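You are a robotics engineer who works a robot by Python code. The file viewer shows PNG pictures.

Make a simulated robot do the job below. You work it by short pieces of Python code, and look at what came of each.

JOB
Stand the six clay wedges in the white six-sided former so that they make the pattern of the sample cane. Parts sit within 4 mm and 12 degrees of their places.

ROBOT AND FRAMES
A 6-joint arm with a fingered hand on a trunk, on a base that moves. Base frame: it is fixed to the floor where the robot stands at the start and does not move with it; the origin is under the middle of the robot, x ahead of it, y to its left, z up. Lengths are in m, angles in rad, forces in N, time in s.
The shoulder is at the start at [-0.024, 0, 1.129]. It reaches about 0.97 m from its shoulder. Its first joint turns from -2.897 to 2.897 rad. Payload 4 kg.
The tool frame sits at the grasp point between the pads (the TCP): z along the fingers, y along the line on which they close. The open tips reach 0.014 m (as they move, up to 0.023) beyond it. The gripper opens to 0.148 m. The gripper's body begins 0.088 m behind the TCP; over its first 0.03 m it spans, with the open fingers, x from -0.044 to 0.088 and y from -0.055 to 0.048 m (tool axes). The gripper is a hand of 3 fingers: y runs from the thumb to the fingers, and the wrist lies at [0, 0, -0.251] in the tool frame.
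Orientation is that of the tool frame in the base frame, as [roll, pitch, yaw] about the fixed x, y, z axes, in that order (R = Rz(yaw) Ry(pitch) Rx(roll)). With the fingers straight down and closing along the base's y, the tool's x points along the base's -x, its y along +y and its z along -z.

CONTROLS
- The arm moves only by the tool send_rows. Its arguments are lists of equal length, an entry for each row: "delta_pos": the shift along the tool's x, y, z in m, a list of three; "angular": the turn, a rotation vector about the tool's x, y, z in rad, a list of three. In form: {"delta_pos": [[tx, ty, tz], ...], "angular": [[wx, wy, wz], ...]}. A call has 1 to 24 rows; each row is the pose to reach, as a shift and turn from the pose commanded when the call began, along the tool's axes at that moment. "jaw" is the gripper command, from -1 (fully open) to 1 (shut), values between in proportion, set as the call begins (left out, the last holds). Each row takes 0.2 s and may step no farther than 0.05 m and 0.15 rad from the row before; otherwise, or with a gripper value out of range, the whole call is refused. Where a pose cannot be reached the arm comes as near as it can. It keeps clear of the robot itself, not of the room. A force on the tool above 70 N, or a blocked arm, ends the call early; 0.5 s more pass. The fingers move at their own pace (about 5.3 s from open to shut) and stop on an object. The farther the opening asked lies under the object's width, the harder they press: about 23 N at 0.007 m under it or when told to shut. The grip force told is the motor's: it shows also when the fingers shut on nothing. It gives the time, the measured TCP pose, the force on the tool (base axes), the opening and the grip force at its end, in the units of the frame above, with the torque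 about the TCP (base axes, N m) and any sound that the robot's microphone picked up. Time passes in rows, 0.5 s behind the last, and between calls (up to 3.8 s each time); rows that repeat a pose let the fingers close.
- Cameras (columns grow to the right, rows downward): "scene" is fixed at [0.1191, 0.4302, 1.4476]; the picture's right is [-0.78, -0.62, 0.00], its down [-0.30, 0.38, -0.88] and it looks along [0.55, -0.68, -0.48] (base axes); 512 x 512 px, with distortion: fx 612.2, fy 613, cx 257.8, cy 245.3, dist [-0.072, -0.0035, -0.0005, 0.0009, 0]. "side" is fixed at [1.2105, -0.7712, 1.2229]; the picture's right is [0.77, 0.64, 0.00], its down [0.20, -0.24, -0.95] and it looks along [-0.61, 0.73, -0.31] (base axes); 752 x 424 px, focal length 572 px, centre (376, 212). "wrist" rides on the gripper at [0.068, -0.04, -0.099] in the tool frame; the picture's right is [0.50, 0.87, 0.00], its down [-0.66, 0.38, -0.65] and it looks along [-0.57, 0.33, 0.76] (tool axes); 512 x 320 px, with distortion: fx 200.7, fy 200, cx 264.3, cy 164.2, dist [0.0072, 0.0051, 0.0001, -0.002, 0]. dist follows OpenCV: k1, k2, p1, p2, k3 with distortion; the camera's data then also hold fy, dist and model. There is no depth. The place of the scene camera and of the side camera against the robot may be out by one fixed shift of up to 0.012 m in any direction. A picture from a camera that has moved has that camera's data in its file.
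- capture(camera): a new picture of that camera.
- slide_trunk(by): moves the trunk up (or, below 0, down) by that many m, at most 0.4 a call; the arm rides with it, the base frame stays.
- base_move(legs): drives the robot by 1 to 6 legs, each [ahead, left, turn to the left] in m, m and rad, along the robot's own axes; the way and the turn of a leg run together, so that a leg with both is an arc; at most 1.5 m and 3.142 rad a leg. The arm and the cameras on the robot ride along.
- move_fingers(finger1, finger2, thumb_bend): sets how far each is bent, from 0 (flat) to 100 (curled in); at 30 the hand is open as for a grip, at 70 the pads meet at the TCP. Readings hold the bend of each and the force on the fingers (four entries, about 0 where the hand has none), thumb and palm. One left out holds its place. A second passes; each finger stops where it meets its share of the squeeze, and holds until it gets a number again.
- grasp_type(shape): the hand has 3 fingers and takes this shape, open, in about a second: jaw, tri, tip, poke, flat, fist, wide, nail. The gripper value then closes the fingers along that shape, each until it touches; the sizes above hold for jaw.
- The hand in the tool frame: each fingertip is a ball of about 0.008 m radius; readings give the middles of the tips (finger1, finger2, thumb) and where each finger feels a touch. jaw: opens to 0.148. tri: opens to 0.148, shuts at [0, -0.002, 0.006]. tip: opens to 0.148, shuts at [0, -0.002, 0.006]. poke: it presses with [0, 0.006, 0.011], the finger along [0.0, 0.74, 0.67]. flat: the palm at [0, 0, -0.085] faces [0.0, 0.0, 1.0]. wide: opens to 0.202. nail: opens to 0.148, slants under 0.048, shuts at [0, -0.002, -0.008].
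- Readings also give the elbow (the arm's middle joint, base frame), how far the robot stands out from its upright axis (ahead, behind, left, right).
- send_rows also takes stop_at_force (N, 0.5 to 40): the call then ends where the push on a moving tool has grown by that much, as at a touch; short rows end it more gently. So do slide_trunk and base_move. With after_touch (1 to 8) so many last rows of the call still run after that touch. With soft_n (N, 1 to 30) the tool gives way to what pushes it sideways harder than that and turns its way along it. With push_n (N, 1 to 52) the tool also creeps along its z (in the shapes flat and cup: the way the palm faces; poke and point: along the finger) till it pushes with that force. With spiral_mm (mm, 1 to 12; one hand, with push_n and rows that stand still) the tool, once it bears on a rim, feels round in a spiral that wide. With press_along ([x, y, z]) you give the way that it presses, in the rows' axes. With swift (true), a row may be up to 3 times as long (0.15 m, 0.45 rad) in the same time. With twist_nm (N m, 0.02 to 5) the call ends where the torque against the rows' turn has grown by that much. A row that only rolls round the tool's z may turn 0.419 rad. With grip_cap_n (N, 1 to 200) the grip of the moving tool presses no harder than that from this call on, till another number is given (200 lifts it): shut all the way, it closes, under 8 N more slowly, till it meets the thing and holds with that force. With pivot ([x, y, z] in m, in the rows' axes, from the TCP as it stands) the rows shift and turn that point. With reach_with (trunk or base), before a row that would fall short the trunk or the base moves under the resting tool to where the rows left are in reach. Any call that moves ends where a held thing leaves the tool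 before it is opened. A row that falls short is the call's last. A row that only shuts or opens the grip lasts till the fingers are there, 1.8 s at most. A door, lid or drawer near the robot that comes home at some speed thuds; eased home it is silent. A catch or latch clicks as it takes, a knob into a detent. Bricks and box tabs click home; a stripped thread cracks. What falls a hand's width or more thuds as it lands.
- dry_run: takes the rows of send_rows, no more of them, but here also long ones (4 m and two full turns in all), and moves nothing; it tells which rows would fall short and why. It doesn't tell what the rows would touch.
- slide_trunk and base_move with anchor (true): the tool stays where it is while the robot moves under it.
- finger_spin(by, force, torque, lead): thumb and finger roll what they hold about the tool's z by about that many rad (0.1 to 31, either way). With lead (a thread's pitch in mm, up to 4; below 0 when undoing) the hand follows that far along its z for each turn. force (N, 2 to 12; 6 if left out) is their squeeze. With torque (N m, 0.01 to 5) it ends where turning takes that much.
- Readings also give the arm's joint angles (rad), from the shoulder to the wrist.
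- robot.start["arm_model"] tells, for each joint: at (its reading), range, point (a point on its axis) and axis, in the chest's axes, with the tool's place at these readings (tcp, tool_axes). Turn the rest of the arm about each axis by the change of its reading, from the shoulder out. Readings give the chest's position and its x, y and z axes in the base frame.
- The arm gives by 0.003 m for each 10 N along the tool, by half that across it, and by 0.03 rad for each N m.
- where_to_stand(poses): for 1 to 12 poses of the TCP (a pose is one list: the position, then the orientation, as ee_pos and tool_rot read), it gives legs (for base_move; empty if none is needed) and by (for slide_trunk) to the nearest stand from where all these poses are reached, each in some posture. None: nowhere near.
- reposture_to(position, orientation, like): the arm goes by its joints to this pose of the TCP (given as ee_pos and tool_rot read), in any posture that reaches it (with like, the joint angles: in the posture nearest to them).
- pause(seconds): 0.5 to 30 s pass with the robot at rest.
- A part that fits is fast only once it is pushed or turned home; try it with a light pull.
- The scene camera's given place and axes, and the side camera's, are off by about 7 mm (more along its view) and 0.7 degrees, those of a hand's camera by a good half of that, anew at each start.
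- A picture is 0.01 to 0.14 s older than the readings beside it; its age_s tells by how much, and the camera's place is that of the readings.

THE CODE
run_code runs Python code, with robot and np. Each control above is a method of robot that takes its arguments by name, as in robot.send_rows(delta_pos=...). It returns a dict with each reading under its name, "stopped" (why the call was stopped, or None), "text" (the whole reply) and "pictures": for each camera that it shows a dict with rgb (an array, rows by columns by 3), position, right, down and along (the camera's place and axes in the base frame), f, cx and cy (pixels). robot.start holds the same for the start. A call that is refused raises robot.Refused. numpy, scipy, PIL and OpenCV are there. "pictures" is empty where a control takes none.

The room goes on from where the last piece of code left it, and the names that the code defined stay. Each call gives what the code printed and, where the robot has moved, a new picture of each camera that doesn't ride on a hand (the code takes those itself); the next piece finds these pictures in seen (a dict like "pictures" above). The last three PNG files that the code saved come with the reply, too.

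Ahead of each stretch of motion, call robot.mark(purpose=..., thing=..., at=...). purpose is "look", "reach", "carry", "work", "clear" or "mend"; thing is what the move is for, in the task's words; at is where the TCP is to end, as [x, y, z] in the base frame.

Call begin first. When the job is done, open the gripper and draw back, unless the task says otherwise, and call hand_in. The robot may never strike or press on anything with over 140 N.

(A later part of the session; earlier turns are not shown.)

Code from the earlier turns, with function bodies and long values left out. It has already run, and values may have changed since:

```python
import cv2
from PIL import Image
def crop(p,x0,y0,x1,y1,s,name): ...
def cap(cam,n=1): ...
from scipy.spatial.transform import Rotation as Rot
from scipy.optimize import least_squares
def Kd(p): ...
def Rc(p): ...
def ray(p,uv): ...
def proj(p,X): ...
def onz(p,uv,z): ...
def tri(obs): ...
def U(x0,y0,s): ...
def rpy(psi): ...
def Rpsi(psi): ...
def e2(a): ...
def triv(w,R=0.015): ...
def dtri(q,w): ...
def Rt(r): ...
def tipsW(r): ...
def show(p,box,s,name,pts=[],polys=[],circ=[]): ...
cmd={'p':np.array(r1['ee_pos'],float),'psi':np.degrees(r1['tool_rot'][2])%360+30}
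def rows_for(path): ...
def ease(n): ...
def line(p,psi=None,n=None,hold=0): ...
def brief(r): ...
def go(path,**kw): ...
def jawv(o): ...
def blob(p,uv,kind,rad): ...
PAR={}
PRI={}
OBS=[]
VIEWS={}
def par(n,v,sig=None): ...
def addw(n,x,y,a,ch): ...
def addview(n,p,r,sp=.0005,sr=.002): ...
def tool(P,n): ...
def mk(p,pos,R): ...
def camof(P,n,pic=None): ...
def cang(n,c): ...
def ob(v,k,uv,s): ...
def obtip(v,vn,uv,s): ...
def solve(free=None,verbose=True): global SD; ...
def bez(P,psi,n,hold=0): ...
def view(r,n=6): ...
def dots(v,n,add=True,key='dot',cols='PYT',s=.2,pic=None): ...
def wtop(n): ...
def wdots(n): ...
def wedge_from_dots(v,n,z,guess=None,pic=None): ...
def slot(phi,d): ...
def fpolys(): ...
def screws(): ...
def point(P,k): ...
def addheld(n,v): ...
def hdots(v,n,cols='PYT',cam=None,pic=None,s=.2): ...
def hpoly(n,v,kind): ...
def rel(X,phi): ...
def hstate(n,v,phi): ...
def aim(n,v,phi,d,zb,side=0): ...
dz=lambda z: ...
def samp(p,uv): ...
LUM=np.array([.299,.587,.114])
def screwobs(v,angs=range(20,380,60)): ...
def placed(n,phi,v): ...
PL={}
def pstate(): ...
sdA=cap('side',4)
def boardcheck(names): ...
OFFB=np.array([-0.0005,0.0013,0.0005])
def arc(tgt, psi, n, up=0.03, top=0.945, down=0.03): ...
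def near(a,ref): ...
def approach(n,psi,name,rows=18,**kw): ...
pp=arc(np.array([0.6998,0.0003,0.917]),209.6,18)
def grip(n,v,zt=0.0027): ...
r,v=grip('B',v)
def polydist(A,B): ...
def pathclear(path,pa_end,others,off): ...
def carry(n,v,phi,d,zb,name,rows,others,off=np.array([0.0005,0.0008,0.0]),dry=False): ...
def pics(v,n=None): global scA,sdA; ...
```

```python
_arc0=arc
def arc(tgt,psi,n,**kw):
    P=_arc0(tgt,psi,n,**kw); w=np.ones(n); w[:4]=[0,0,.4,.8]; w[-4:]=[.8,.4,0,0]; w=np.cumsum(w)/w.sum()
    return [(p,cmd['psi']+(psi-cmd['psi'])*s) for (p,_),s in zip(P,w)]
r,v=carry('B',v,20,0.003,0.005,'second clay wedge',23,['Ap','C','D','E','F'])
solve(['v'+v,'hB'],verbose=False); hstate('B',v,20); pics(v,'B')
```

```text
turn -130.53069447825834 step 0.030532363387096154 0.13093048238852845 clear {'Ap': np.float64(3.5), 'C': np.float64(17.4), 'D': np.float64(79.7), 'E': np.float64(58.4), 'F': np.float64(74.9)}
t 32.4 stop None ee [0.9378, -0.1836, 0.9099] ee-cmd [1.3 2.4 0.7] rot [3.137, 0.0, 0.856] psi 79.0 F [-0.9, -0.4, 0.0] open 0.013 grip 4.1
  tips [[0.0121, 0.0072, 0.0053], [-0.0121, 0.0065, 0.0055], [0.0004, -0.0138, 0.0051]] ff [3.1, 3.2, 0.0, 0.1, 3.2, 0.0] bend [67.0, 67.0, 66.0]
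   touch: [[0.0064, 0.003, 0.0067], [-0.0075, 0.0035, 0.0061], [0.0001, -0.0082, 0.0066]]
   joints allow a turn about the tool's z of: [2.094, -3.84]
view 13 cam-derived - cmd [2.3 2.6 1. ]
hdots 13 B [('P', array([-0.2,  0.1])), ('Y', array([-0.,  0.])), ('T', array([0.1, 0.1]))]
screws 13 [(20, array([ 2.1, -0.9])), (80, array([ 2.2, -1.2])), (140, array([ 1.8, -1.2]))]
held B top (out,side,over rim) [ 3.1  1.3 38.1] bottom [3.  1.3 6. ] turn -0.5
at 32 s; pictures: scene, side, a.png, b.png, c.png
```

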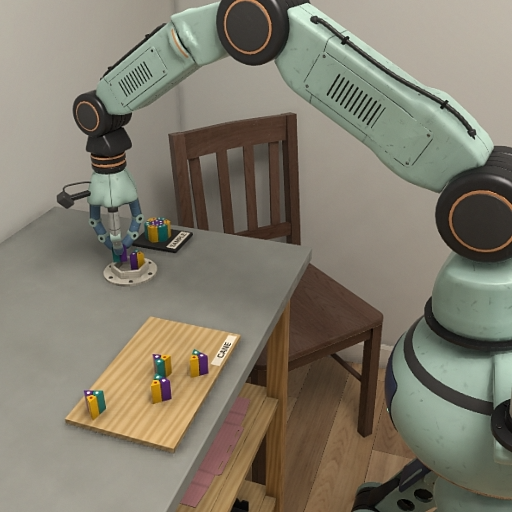

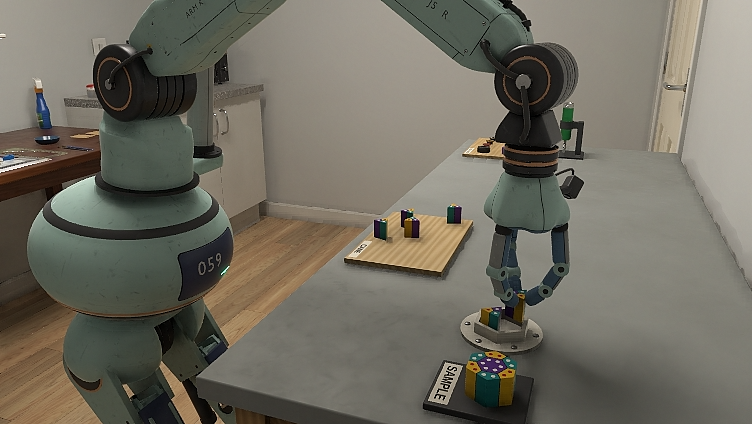

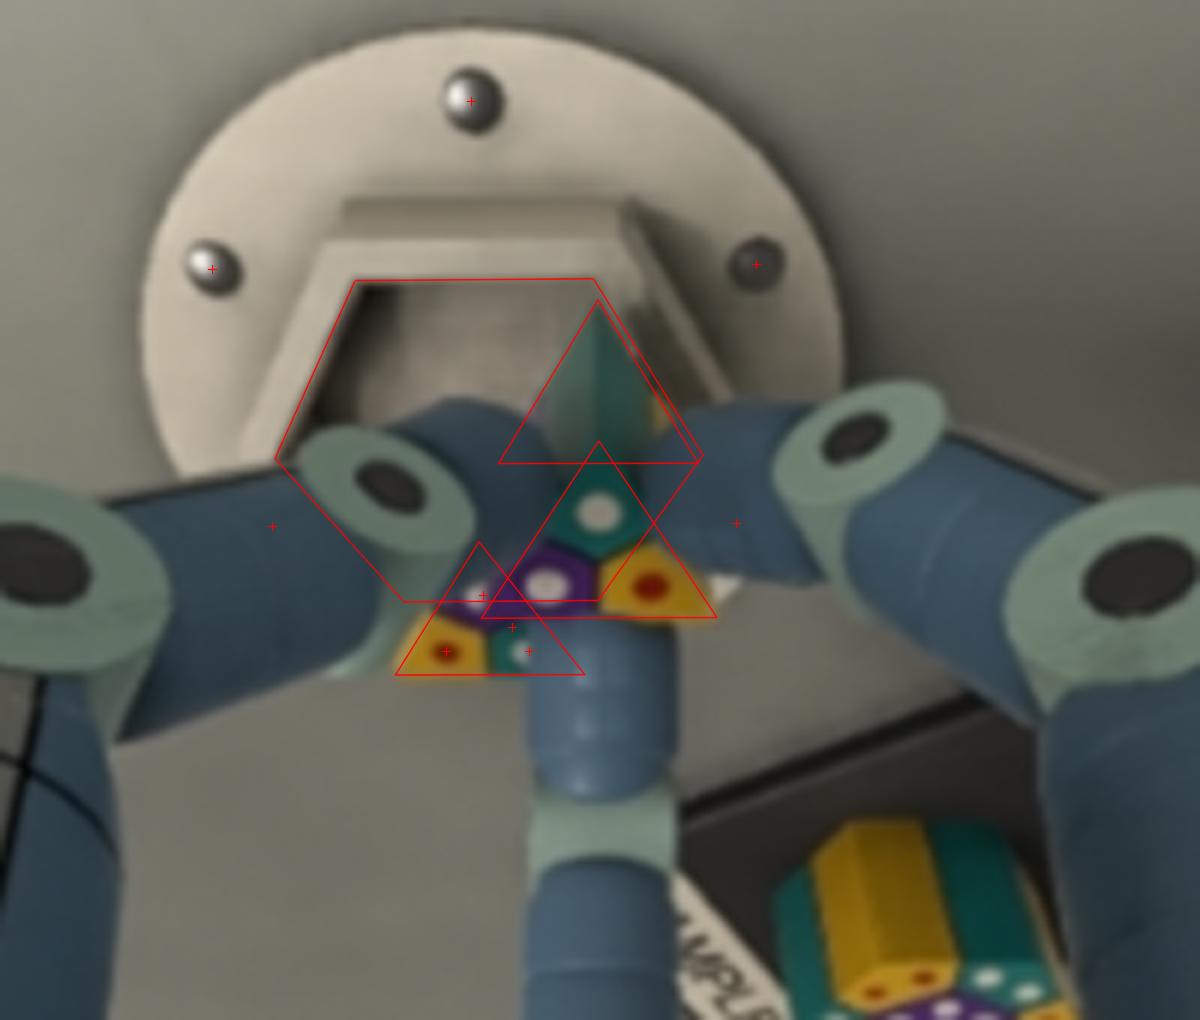

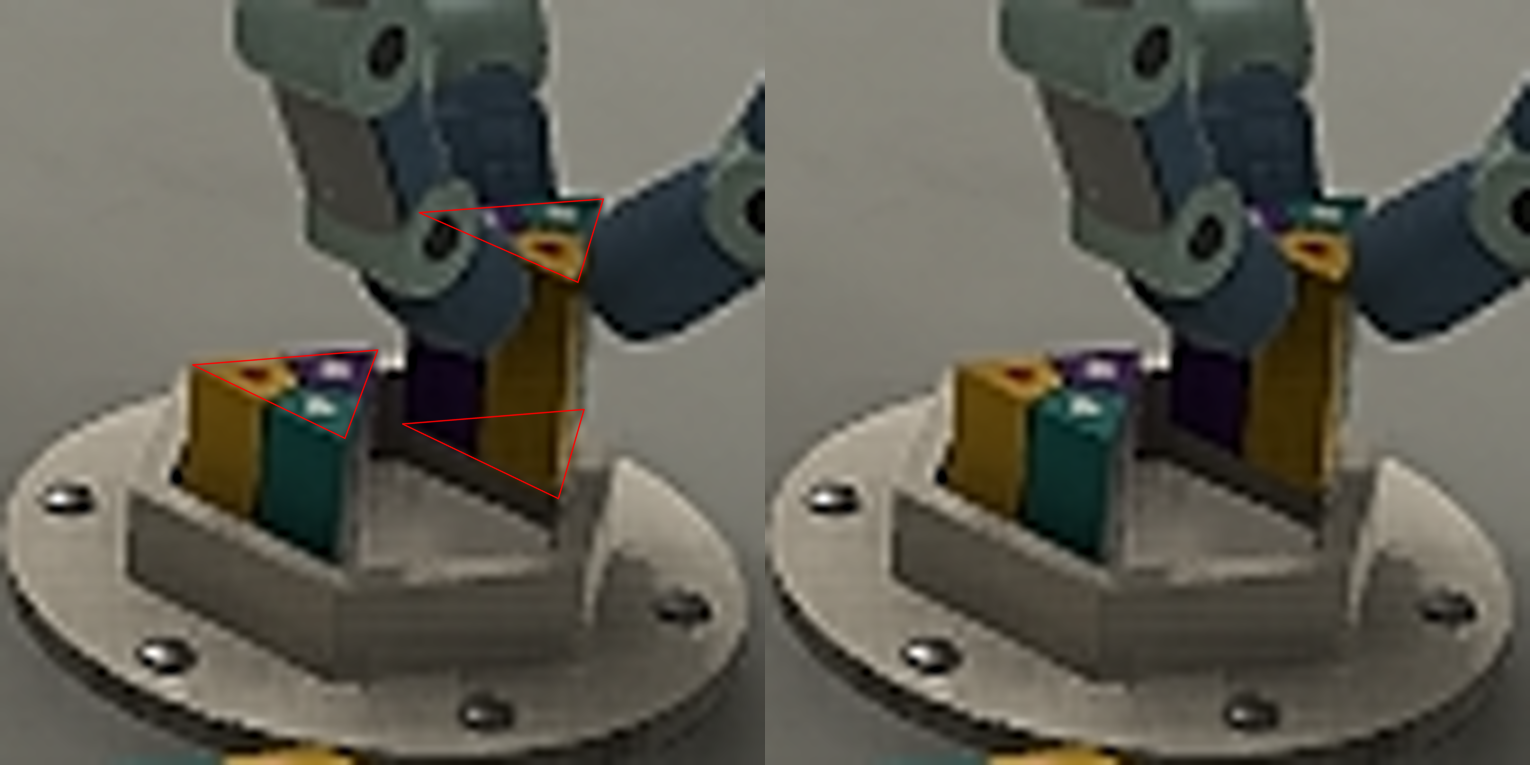

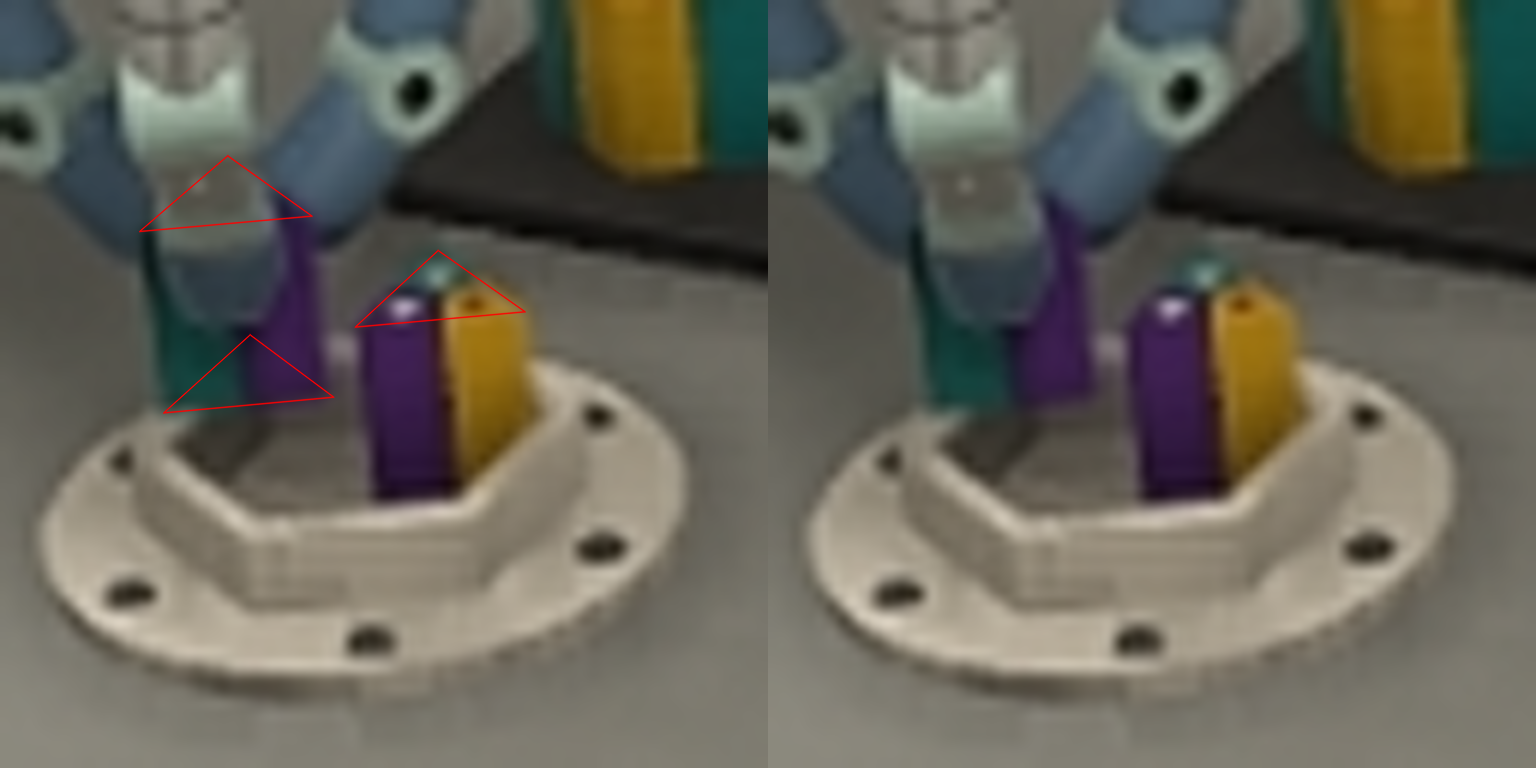

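```python
_point1=point
def point(P,k):
    if k[0]=='seg': return point(P,k[1])*(1-k[3])+point(P,k[2])*k[3]
    return _point1(P,k)
def Wm(s): return np.eye(2)/s if np.isscalar(s) else s
def solve(free=None,verbose=False):
    names=list(PAR) if free is None else free; sz=[len(PAR[n]) for n in names]; ix=np.cumsum([0]+sz)
    class Rec(dict):
        def __getitem__(s,k): s.used.add(k); return dict.__getitem__(s,k)
    groups={}
    for o in OBS:
        R_=Rec(PAR); R_.used={o[0]} if o[0] in('sc','sd') else {'he','v'+o[0]}; point(R_,o[1]); dep=frozenset(R_.used&set(names))
        if dep: groups.setdefault((o[0],dep),[]).append(o)
    G=[(v,dep,[o[1] for o in L],np.array([o[2] for o in L]),np.array([Wm(o[3]) for o in L])) for (v,dep),L in groups.items()]
    def unpack(x):
        P=dict(PAR); P.update({n:x[ix[i]:ix[i+1]] for i,n in enumerate(names)}); return P
    def rg(P,g,cache):
        if g[0] not in cache: cache[g[0]]=camof(P,g[0])
        return np.einsum('nij,nj->ni',g[4],proj(cache[g[0]],[point(P,k) for k in g[2]])-g[3]).ravel()
    def pri(P): return np.concatenate([np.zeros(0)]+[(P[n]-PRI[n][0])/PRI[n][1] for n in names if n in PRI])
    def res(x):
        P=unpack(x); c={}; return np.concatenate([rg(P,g,c) for g in G]+[pri(P)])
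    off=np.cumsum([0]+[2*len(g[2]) for g in G])
    def jac(x):
        r0=res(x); J=np.zeros((len(r0),len(x)))
        for i,n in enumerate(names):
            for j in range(ix[i],ix[i+1]):
                y=x.copy(); y[j]+=1e-6; P=unpack(y); c={}
                for gi,g in enumerate(G):
                    if n in g[1]: J[off[gi]:off[gi+1],j]=(rg(P,g,c)-r0[off[gi]:off[gi+1]])/1e-6
                J[off[-1]:,j]=(pri(P)-r0[off[-1]:])/1e-6
        return J
    s=least_squares(res,np.concatenate([PAR[n] for n in names]),jac=jac,x_scale='jac',loss='soft_l1',f_scale=1.5,max_nfev=15,ftol=1e-5)
    PAR.update(unpack(s.x))
    if verbose:
        c={}
        for g in G:
            e=rg(PAR,g,c).reshape(-1,2); bad=[(k,x.round(1)) for k,x in zip(g[2],e) if np.abs(x).max()>3.5]
            if bad: print(g[0],bad)
def rimobs(v):
    c=camof(PAR,v); out=[]
    for a in range(-10,350,60):
        A_,B_=proj(c,[point(PAR,('in',a)),point(PAR,('in',a+60))]); t=(B_-A_)/np.linalg.norm(B_-A_); nn=np.array([t[1],-t[0]])
        if nn@(A_-proj(c,np.r_[PAR['fm'][:2],PAR['fm'][5]])[0])<0: nn=-nn
        for s in(.12,.3,.5,.7,.88):
            k=('seg',('in',a),('in',a+60),s); q=proj(c,point(PAR,k))[0]; rr=np.arange(-3.5,3.51,.1)
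            C=samp(c,q+rr[None,:,None]*nn+np.arange(-2,2.1,1)[:,None,None]*t)
            rb=C[...,0]/(C[...,2]+1); rg_=C[...,0]/(C[...,1]+1)
            if rb.min()<1.0 or rb.max()>1.6 or rg_.min()<0.98 or rg_.max()>1.22: continue
            L=C.mean(0)@LUM; g=np.gradient(cv2.GaussianBlur(L[None],(21,1),4)[0]); i=g.argmax()
            if g[i]<0.9 or abs(rr[i])>2: continue
            ob(v,k,q+rr[i]*nn,np.array([nn/.4,[0,0]])); out.append((a,s,round(float(rr[i]),1)))
    print('rim',v,out)
for k in VIEWS:
    if k!='0': PRI['v'+k]=(np.zeros(6),np.array([.0008]*3+[.002]*3))
addview.__defaults__=(.0008,.002)
for k in ['6','7','9',v]: rimobs(k)
dots('sd','Ap',pic=sdA,s=.3); dots('sc','Ap',pic=scA,s=.3,cols='PY'); hdots(v,'B','YT','sd',sdA,.3); dots(v,'Ap',cols='Y')
ob(v,('h','B','bot','T',v),U(165,55,6)(599,298),.6)
solve(verbose=True); print(PAR['fm'],PAR['wg'],PAR['he'],PAR['hB'],PAR['v'+v],sep='\n'); pstate(); hstate('B',v,20);
```

```text
rim 6 [(110, 0.5, 0.4), (110, 0.7, 0.5), (110, 0.88, 0.5), (170, 0.12, 0.0), (170, 0.3, 0.3), (170, 0.5, 0.4), (170, 0.7, 0.4), (170, 0.88, 0.3), (230, 0.12, 0.4), (230, 0.3, 0.6), (230, 0.5, 0.1), (230, 0.7, 0.3)]
rim 7 [(-10, 0.5, 0.6), (-10, 0.7, 0.6), (-10, 0.88, 0.6), (50, 0.12, 0.4), (110, 0.88, 0.5), (170, 0.12, 0.0), (170, 0.3, 0.3), (170, 0.5, 0.4), (170, 0.7, 0.4)]
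rim 9 [(-10, 0.5, 1.0), (-10, 0.7, 0.9), (-10, 0.88, 0.9), (50, 0.12, 0.5), (50, 0.3, 0.5), (50, 0.5, 0.6), (170, 0.3, 0.2), (170, 0.5, 0.4), (170, 0.7, 0.6)]
rim 13 [(50, 0.12, 0.5), (50, 0.3, 0.3), (50, 0.5, 0.2), (50, 0.7, 0.2), (110, 0.12, 0.2), (110, 0.3, 0.2), (110, 0.5, 0.0)]
sd Ap [('P', array([-0.1,  0.1])), ('Y', array([-0.2, -0.1])), ('T', array([-0.3, -0.1]))]
sc Ap [('P', array([ 0.1, -0.1])), ('Y', array([-0.2,  0.1]))]
hdots 13 B [('Y', array([-0.3, -0.4])), ('T', array([-0.3, -0.4]))]
13 Ap [('Y', array([-0.1,  0.2]))]
2 [(('bot', 'B', 'P'), array([-0.2,  4.8]))]
[  0.9203  -0.1915 -10.3255   0.8549   0.042    0.8689   0.0355   0.0295]
[0.8927 0.0065 0.0152 0.0321]
[-0.0017  0.0009 -0.0012 -0.0008 -0.0051  0.0003]
[  -0.0006   -0.0002    0.0031    0.0025    0.0026 -150.0845]
[-0.0009 -0.0001  0.0003  0.0001 -0.0005  0.0002]
Ap 260 [ 1.5 -0.4 17.9] turn -0.5
held B top (out,side,over rim) [ 3.   1.5 38.3] bottom [3.1 1.5 6.2] turn -0.5
at 32 s; pictures: none, as the robot has not moved
```

```python
p1,ps=aim('B',v,20,0.0015,0.0); p2,_=aim('B',v,20,0.0021,-0.0078)
r=go([(p1+dz(.004),ps),(p1+dz(.001),ps),(p1+dz(-.003),ps),(p2+dz(.001),ps),(p2,ps)])
v=view(r); hdots(v,'B'); screwobs(v); rimobs(v); solve(['v'+v]); hstate('B',v,20); pics(v,'B')
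```

```text
held B top (out,side,over rim) [ 3.   1.5 38.3] bottom [3.1 1.5 6.2] turn -0.5
held B top (out,side,over rim) [ 3.   1.5 38.3] bottom [3.1 1.5 6.2] turn -0.5
t 33.6 stop None ee [0.9361, -0.1858, 0.8955] ee-cmd [0.1 1.9 0.3] rot [3.137, 0.0, 0.866] psi 79.6 F [0.1, 0.0, 0.0] open 0.0131 grip 4.4
  tips [[0.0121, 0.0072, 0.0053], [-0.0121, 0.0065, 0.0055], [0.0004, -0.0138, 0.0051]] ff [3.0, 3.7, 0.0, 0.1, 3.6, 0.0] bend [67.0, 67.0, 66.0]
   touch: [[0.0059, 0.0037, 0.006], [-0.0076, 0.0041, 0.006], [0.0005, -0.0083, 0.0058]]
   joints allow a turn about the tool's z of: [2.094, -3.84]
view 14 cam-derived - cmd [0.1 1.8 0.8]
hdots 14 B [('P', array([-0.2, -0. ])), ('Y', array([-0.2, -0.1])), ('T', array([-0. , -0.1]))]
screws 14 [(20, array([-0.1,  1. ])), (80, array([0.2, 1.1])), (140, array([0.5, 0.7]))]
rim 14 [(50, 0.3, -1.1), (50, 0.5, -1.2), (50, 0.7, -1.1), (110, 0.12, -0.7), (110, 0.3, -0.8)]
held B top (out,side,over rim) [ 1.4  0.5 24. ] bottom [ 1.5  0.5 -8.2] turn 0.1
at 34 s; pictures: scene, side, a.png, b.png, c.png
```

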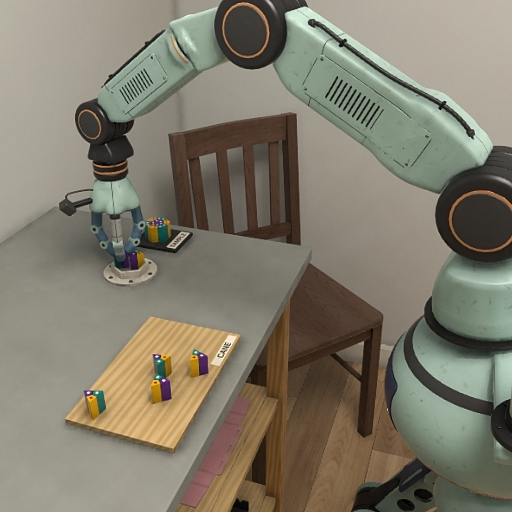

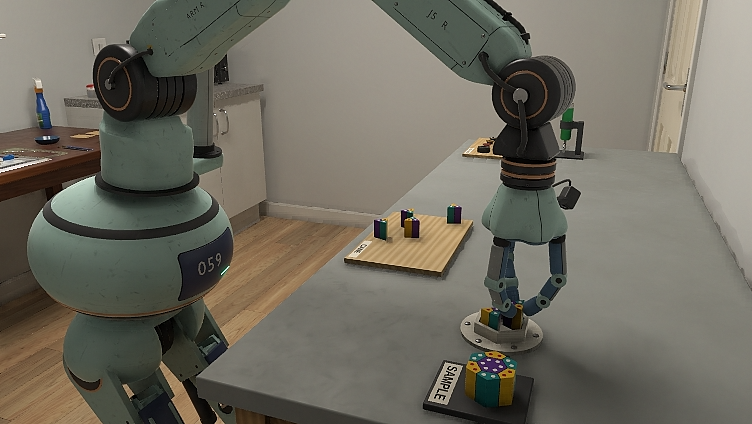

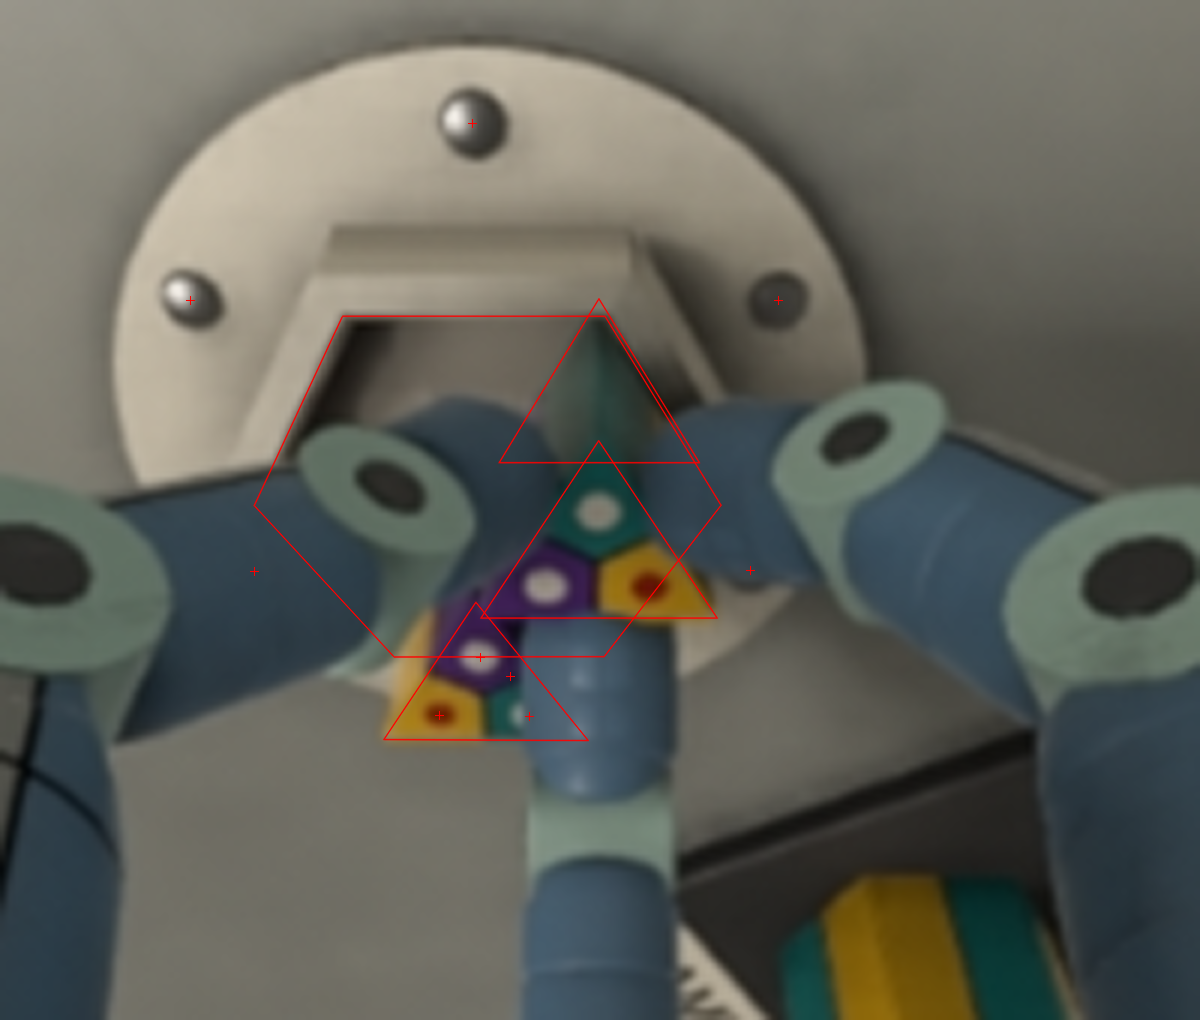

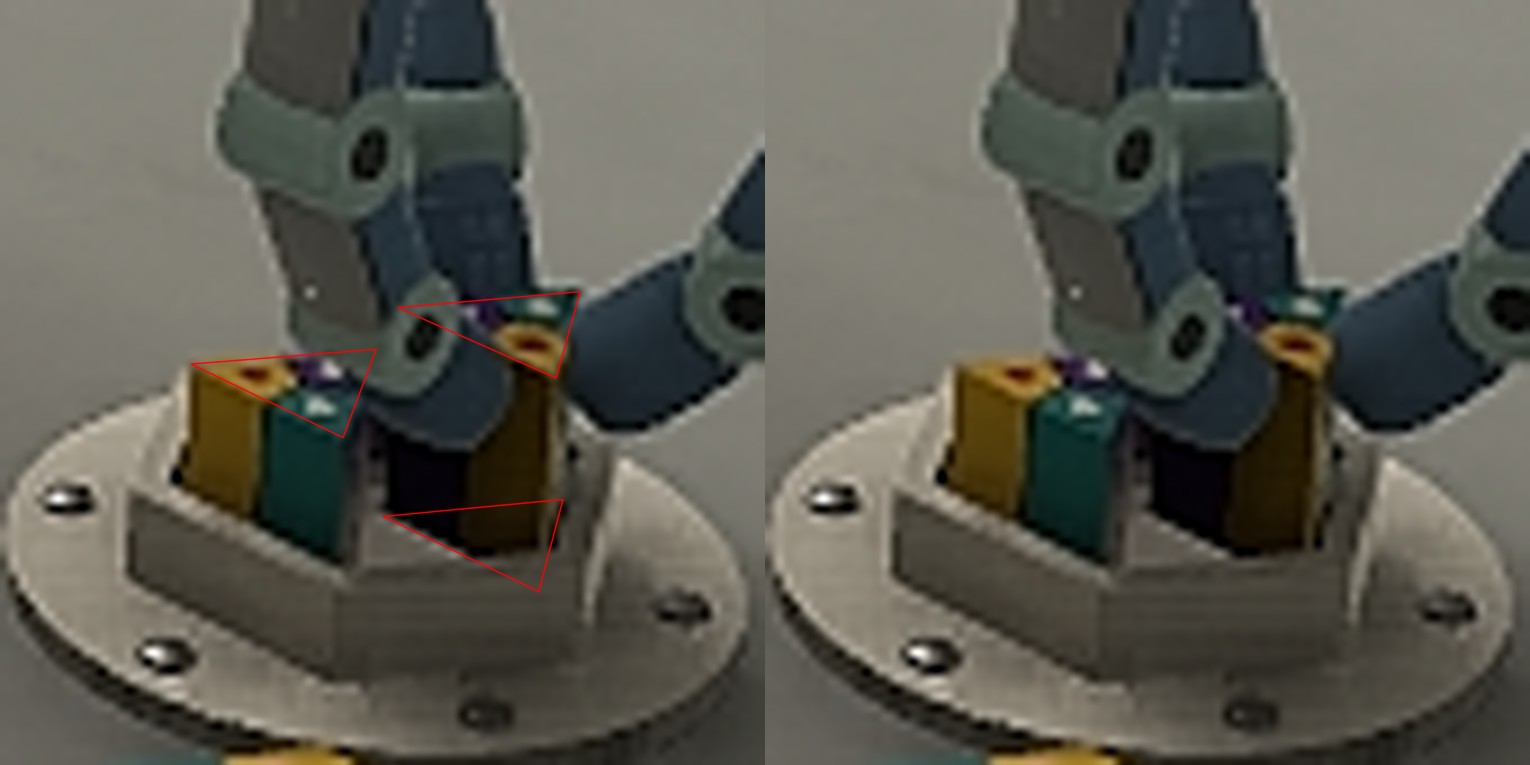

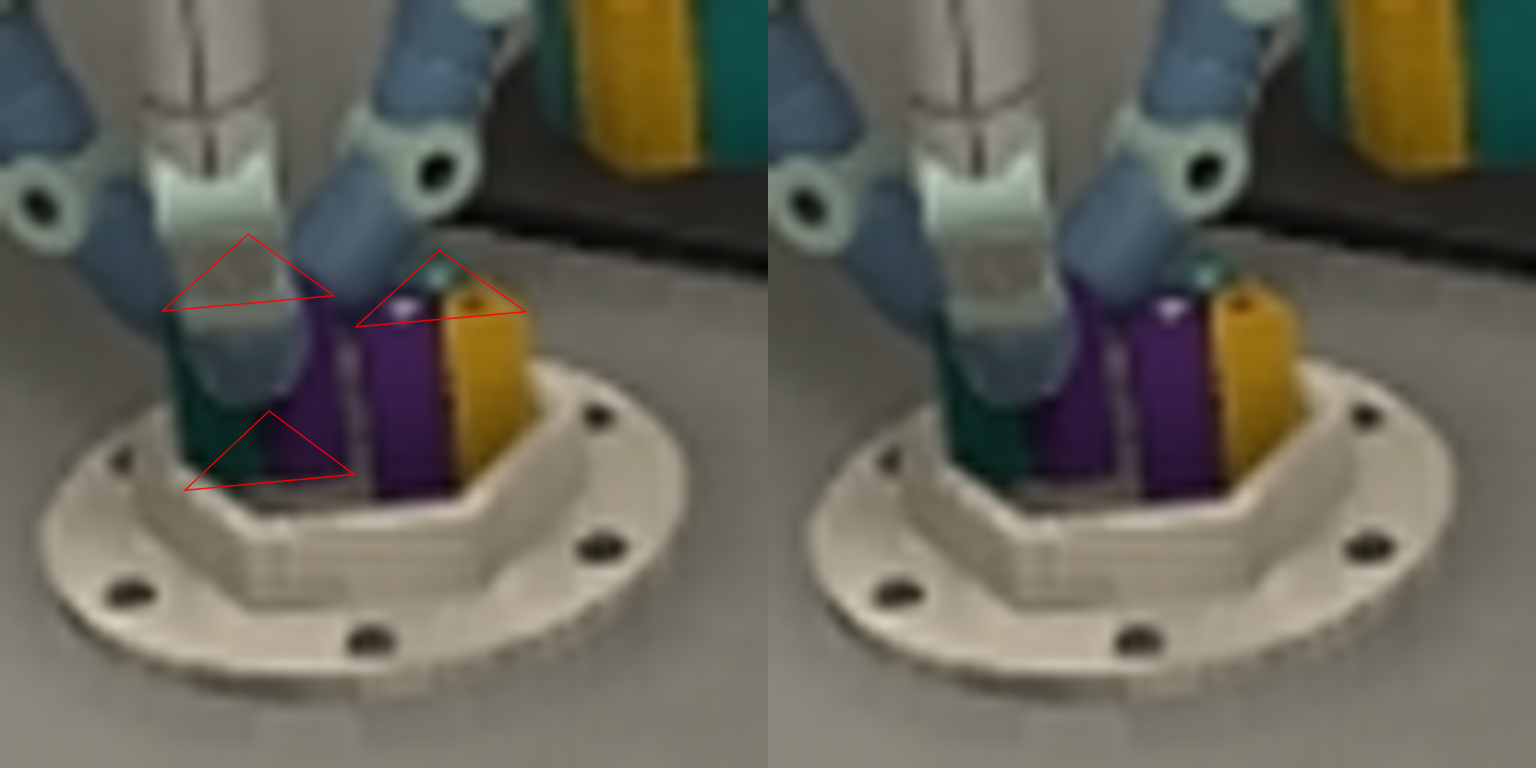

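```python
p3,_=aim('B',v,20,0.0022,-0.0082)
r=go([(p3,cmd['psi'])])
v=view(r); hdots(v,'B'); screwobs(v); rimobs(v); solve(['v'+v]); t,b,da=hstate('B',v,20)
e=rel(b,20); assert 1.2<e[0]<3 and abs(e[1])<.8
robot.mark(purpose='clear',thing='second clay wedge',at=(cmd['p']+dz(.03)).tolist())
r=go([(cmd['p'],cmd['psi'])],jaw=jawv(0.0195))
v=view(r); screwobs(v); rimobs(v); solve(['v'+v]); placed('B',20,v); solve(['wBp']); dots(v,'Ap',add=False,cols='PY'); pstate(); pics(v); boardcheck('CDEF')
```

```text
held B top (out,side,over rim) [ 1.4  0.5 24. ] bottom [ 1.5  0.5 -8.2] turn 0.1
t 34.3 stop None ee [0.936, -0.1867, 0.8963] ee-cmd [-0.9  1.3  1.1] rot [3.138, 0.0, 0.866] psi 79.6 F [0.4, -0.3, -0.9] open 0.0134 grip 4.4
  tips [[0.0116, 0.0062, 0.0052], [-0.0119, 0.0056, 0.0055], [0.0, -0.0149, 0.0063]] ff [3.2, 3.9, 0.1, 0.0, 3.8, 0.0] bend [67.0, 67.0, 66.0]
   touch: [[0.0055, 0.0039, 0.005], [-0.0066, 0.0035, 0.006], [-0.0005, -0.0089, 0.006]]
   joints allow a turn about the tool's z of: [2.094, -3.84]
view 15 cam-derived - cmd [0.4 1.9 0.8]
hdots 15 B [('P', array([-0.6,  0.1])), ('Y', array([-0.5, -0.3])), ('T', array([-0.5, -0.3]))]
screws 15 [(20, array([-0.9,  1.7])), (80, array([-0.8,  1.9])), (140, array([-0.4,  1.4]))]
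rim 15 [(50, 0.3, -1.9), (50, 0.5, -2.0), (50, 0.7, -1.9), (50, 0.88, -1.8), (110, 0.12, -0.2), (110, 0.3, -0.2), (110, 0.5, -0.2)]
held B top (out,side,over rim) [ 2.4 -0.1 23.9] bottom [ 2.5 -0.1 -8.2] turn -0.0
t 35.3 stop None ee [0.9363, -0.1867, 0.8964] ee-cmd [-0.6  1.3  1.2] rot [3.137, 0.0, 0.866] psi 79.6 F [-0.7, -0.2, -0.8] open 0.0192 grip 0.1
  tips [[0.0156, 0.0083, 0.0059], [-0.0144, 0.0077, 0.0061], [-0.0002, -0.0181, 0.0065]] ff [0.0, 0.1, 0.0, 0.0, 0.0, 0.1] bend [65.0, 65.0, 65.0]
   mean force: [-0.22, -0.29, -0.26]
   joints allow a turn about the tool's z of: [2.094, -3.84]
view 16 cam-derived - cmd [0.8 2.  0.9]
screws 16 [(20, array([-0.9,  1.8])), (140, array([-0.3,  1.5]))]
rim 16 [(50, 0.3, -2.0), (50, 0.5, -2.0), (50, 0.7, -1.9), (110, 0.3, -0.2)]
16 Bp [('P', array([-0.5,  0.6])), ('Y', array([-0.6,  0.2])), ('T', array([-0.8,  0.5]))]
16 Ap [('P', array([-0.1, -0. ])), ('Y', array([ 0.1, -0.1]))]
Ap 260 [ 1.5 -0.4 17.9] turn -0.5
Bp 20 [ 1.4 -0.1 18. ] turn 1.2
sc C [('P', array([-0., -0.])), ('Y', array([-0. ,  0.1])), ('T', array([-0., -0.]))]
sc D [('P', array([-0., -0.])), ('Y', array([0., 0.])), ('T', array([0., 0.]))]
sc E [('P', array([-0., -0.])), ('Y', array([-0. , -0.1])), ('T', array([-0. , -0.1]))]
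sc F [('P', array([ 0., -0.])), ('Y', array([-0.1, -0. ])), ('T', array([0. , 0.1]))]
at 35 s; pictures: scene, side, a.png, b.png, c.png
```

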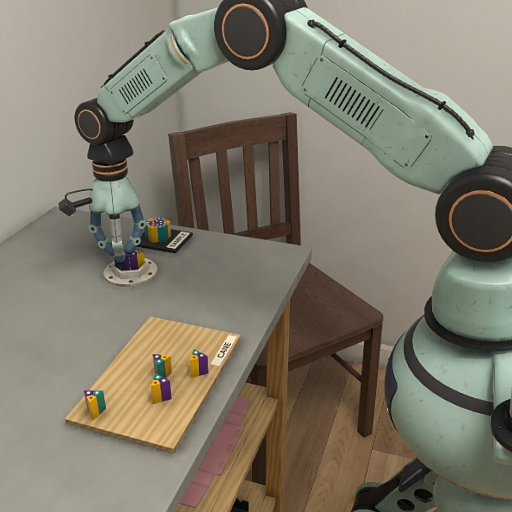

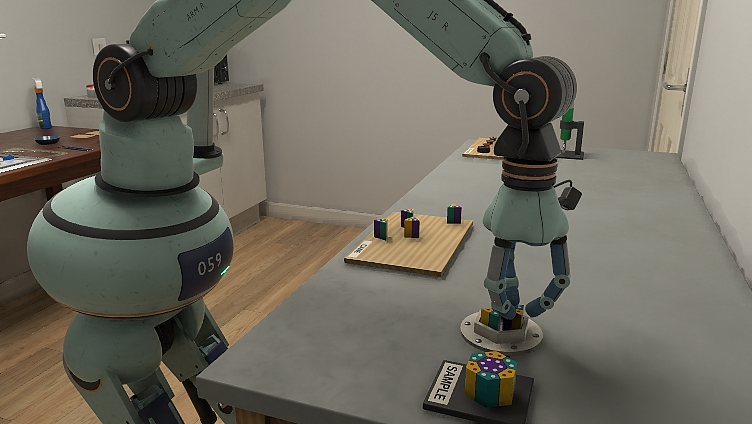

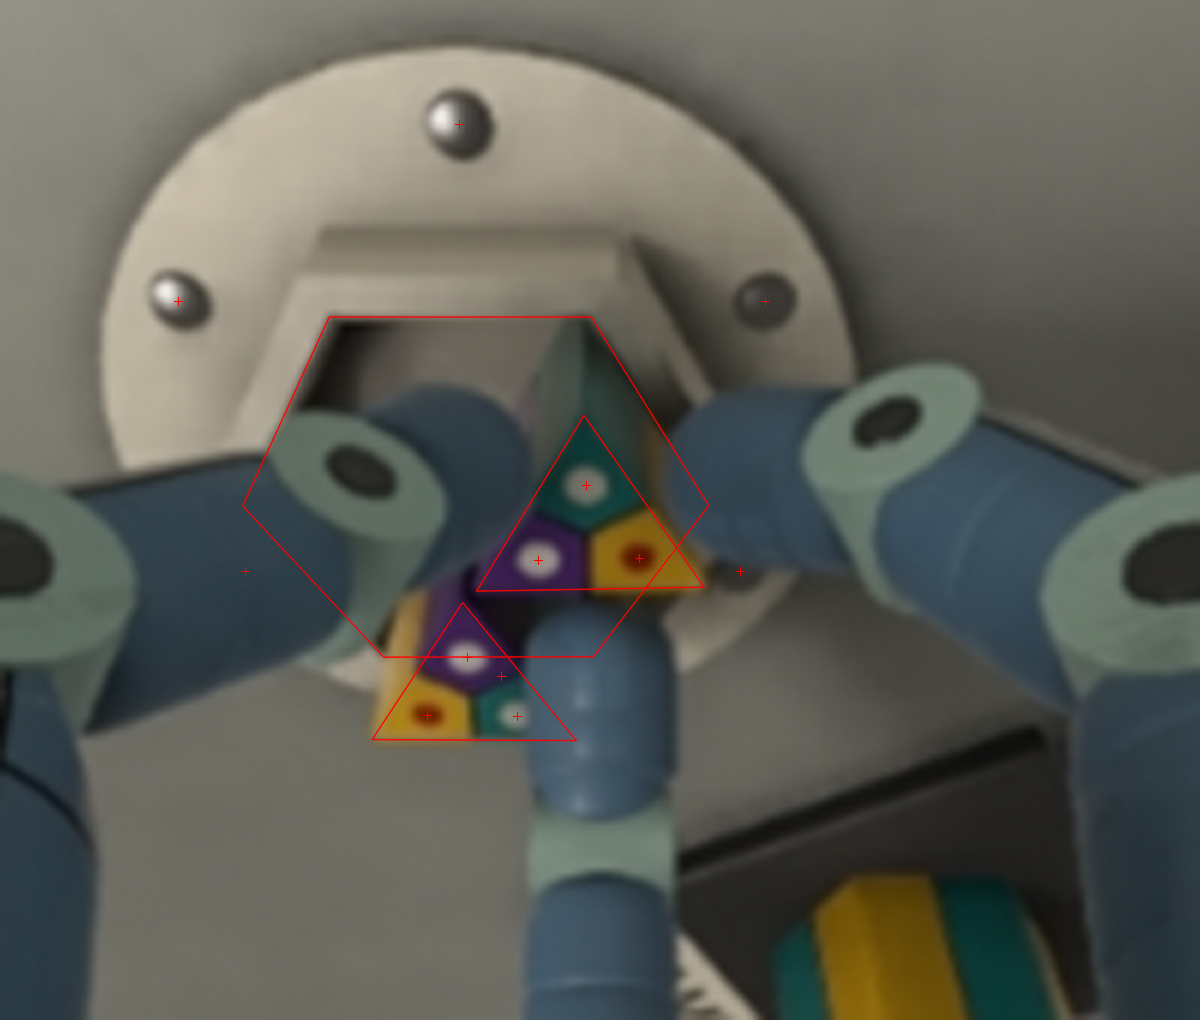

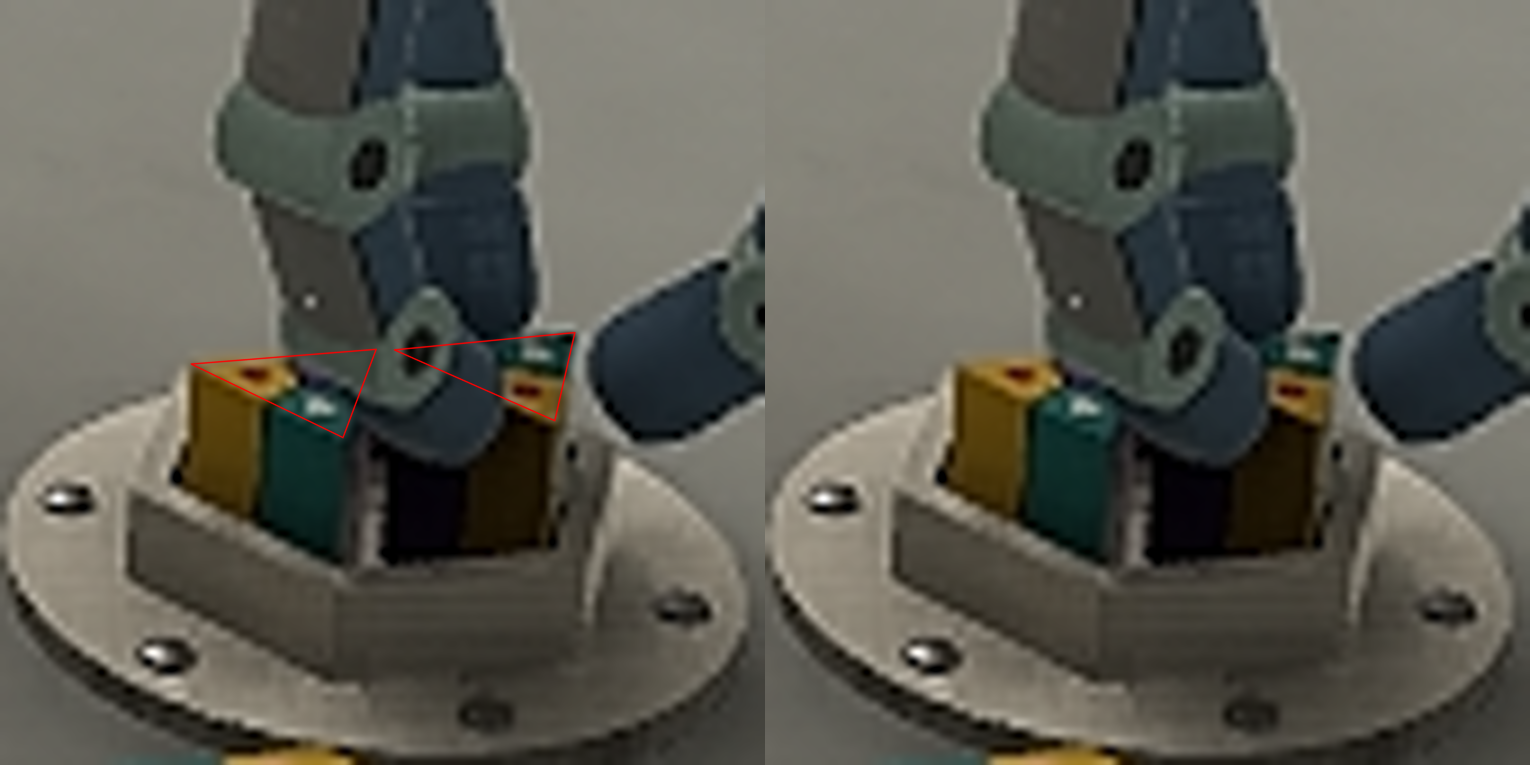

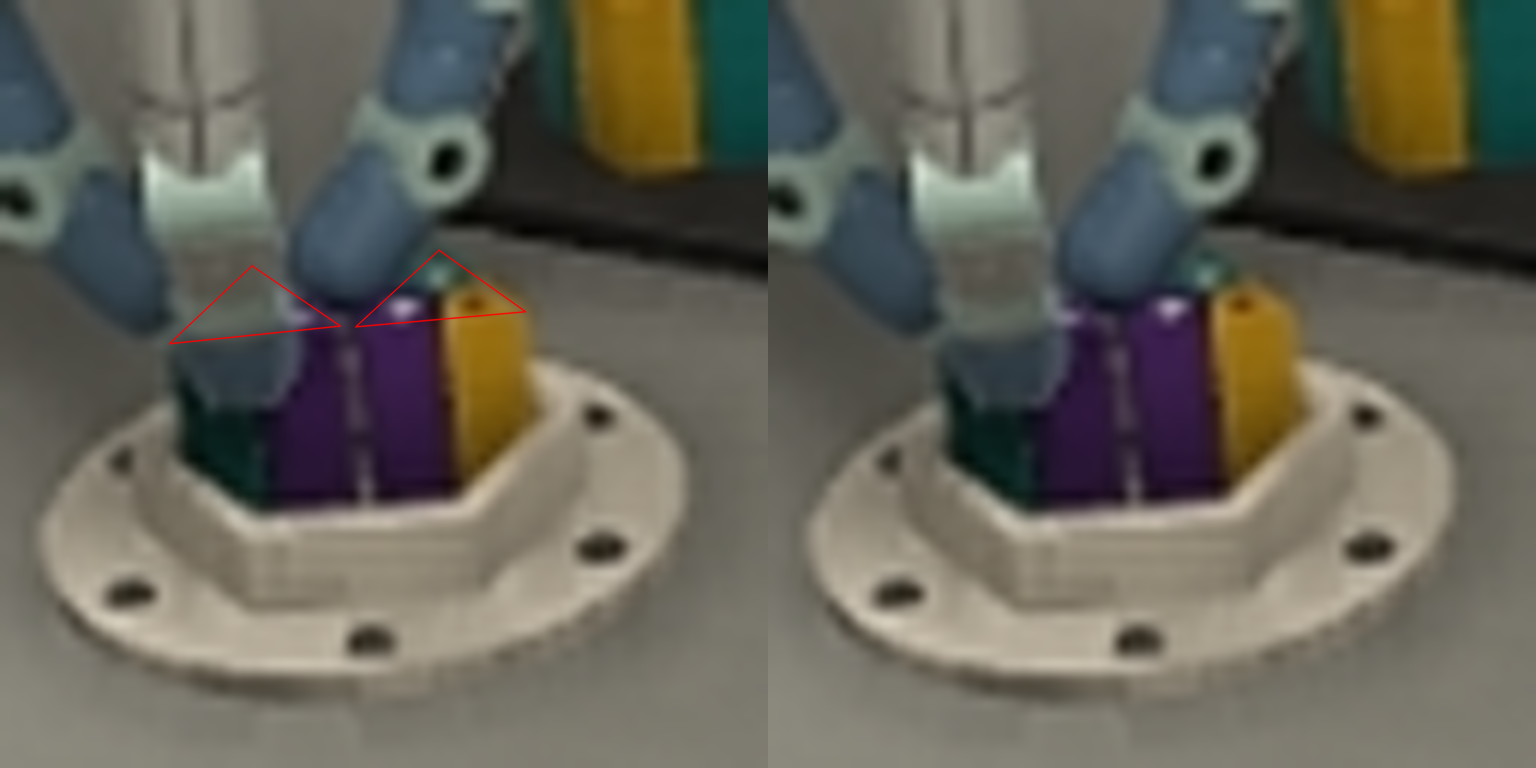

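```python
def edgeoff(v,n):
    c=camof(PAR,v); T=wtop(n); m=T.mean(0); out=[]
    for i in range(3):
        A_,B_=T[i],T[(i+1)%3]; nn=(A_+B_)/2-m; r0=np.linalg.norm(nn); nn/=r0
        for s0 in(.28,.72):
            rr=np.arange(-.0018,.003,.00005)
            X=np.array([[A_+(B_-A_)*s+nn*x for x in rr] for s in np.linspace(s0-.08,s0+.08,7)])
            C=samp(c,proj(c,X.reshape(-1,3)).reshape(7,-1,2)).mean(0); L=C@LUM
            g=np.abs(np.gradient(cv2.GaussianBlur(L[None],(21,1),3)[0])); j=g.argmax()
            out.append(('PYT'[i]+'PYT'[(i+1)%3],round(1000*float(r0+rr[j]),2),int(L[-1]-L[0])))
    print(v,n,out)
for k,n in [('10','C'),('10','E'),('3','D'),('2','C'),('2','A'),('3','A'),('11','B'),('4','A')]: edgeoff(k,n)
c=camof(PAR,'10'); show(c,(265,5,335,85),14,'a.png',[wdots('C')],[wtop('C')])
c=camof(PAR,'16'); show(c,(285,185,375,260),12,'b.png'); show(c,(205,90,305,190),11,'c.png');
```

```text
10 C [('PY', 6.03, -8), ('PY', 8.18, -112), ('YT', 9.33, -41), ('YT', 7.73, 35), ('TP', 7.73, 39), ('TP', 7.73, 62)]
10 E [('PY', 7.88, 61), ('PY', 5.93, 0), ('YT', 10.18, -3), ('YT', 7.63, 21), ('TP', 7.93, -65), ('TP', 6.03, -64)]
3 D [('PY', 7.83, 16), ('PY', 7.78, -14), ('YT', 7.78, -27), ('YT', 7.53, 29), ('TP', 6.03, -5), ('TP', 6.03, 1)]
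2 C [('PY', 5.98, 25), ('PY', 7.93, -107), ('YT', 7.93, -59), ('YT', 10.23, 26), ('TP', 7.63, 46), ('TP', 7.58, 68)]
2 A [('PY', 6.03, 0), ('PY', 7.93, -34), ('YT', 7.83, -19), ('YT', 8.73, 22), ('TP', 6.03, 12), ('TP', 6.03, -14)]
3 A [('PY', 6.03, 0), ('PY', 7.88, -42), ('YT', 7.93, -40), ('YT', 6.03, 7), ('TP', 6.08, 25), ('TP', 6.08, 26)]
11 B [('PY', 7.88, 29), ('PY', 6.08, 7), ('YT', 9.58, 11), ('YT', 6.03, -12), ('TP', 6.03, -32), ('TP', 6.03, 18)]
4 A [('PY', 6.03, 6), ('PY', 7.88, -60), ('YT', 7.98, -49), ('YT', 6.03, 9), ('TP', 6.08, -4), ('TP', 6.08, 12)]
at 35 s; pictures: a.png, b.png, c.png
```

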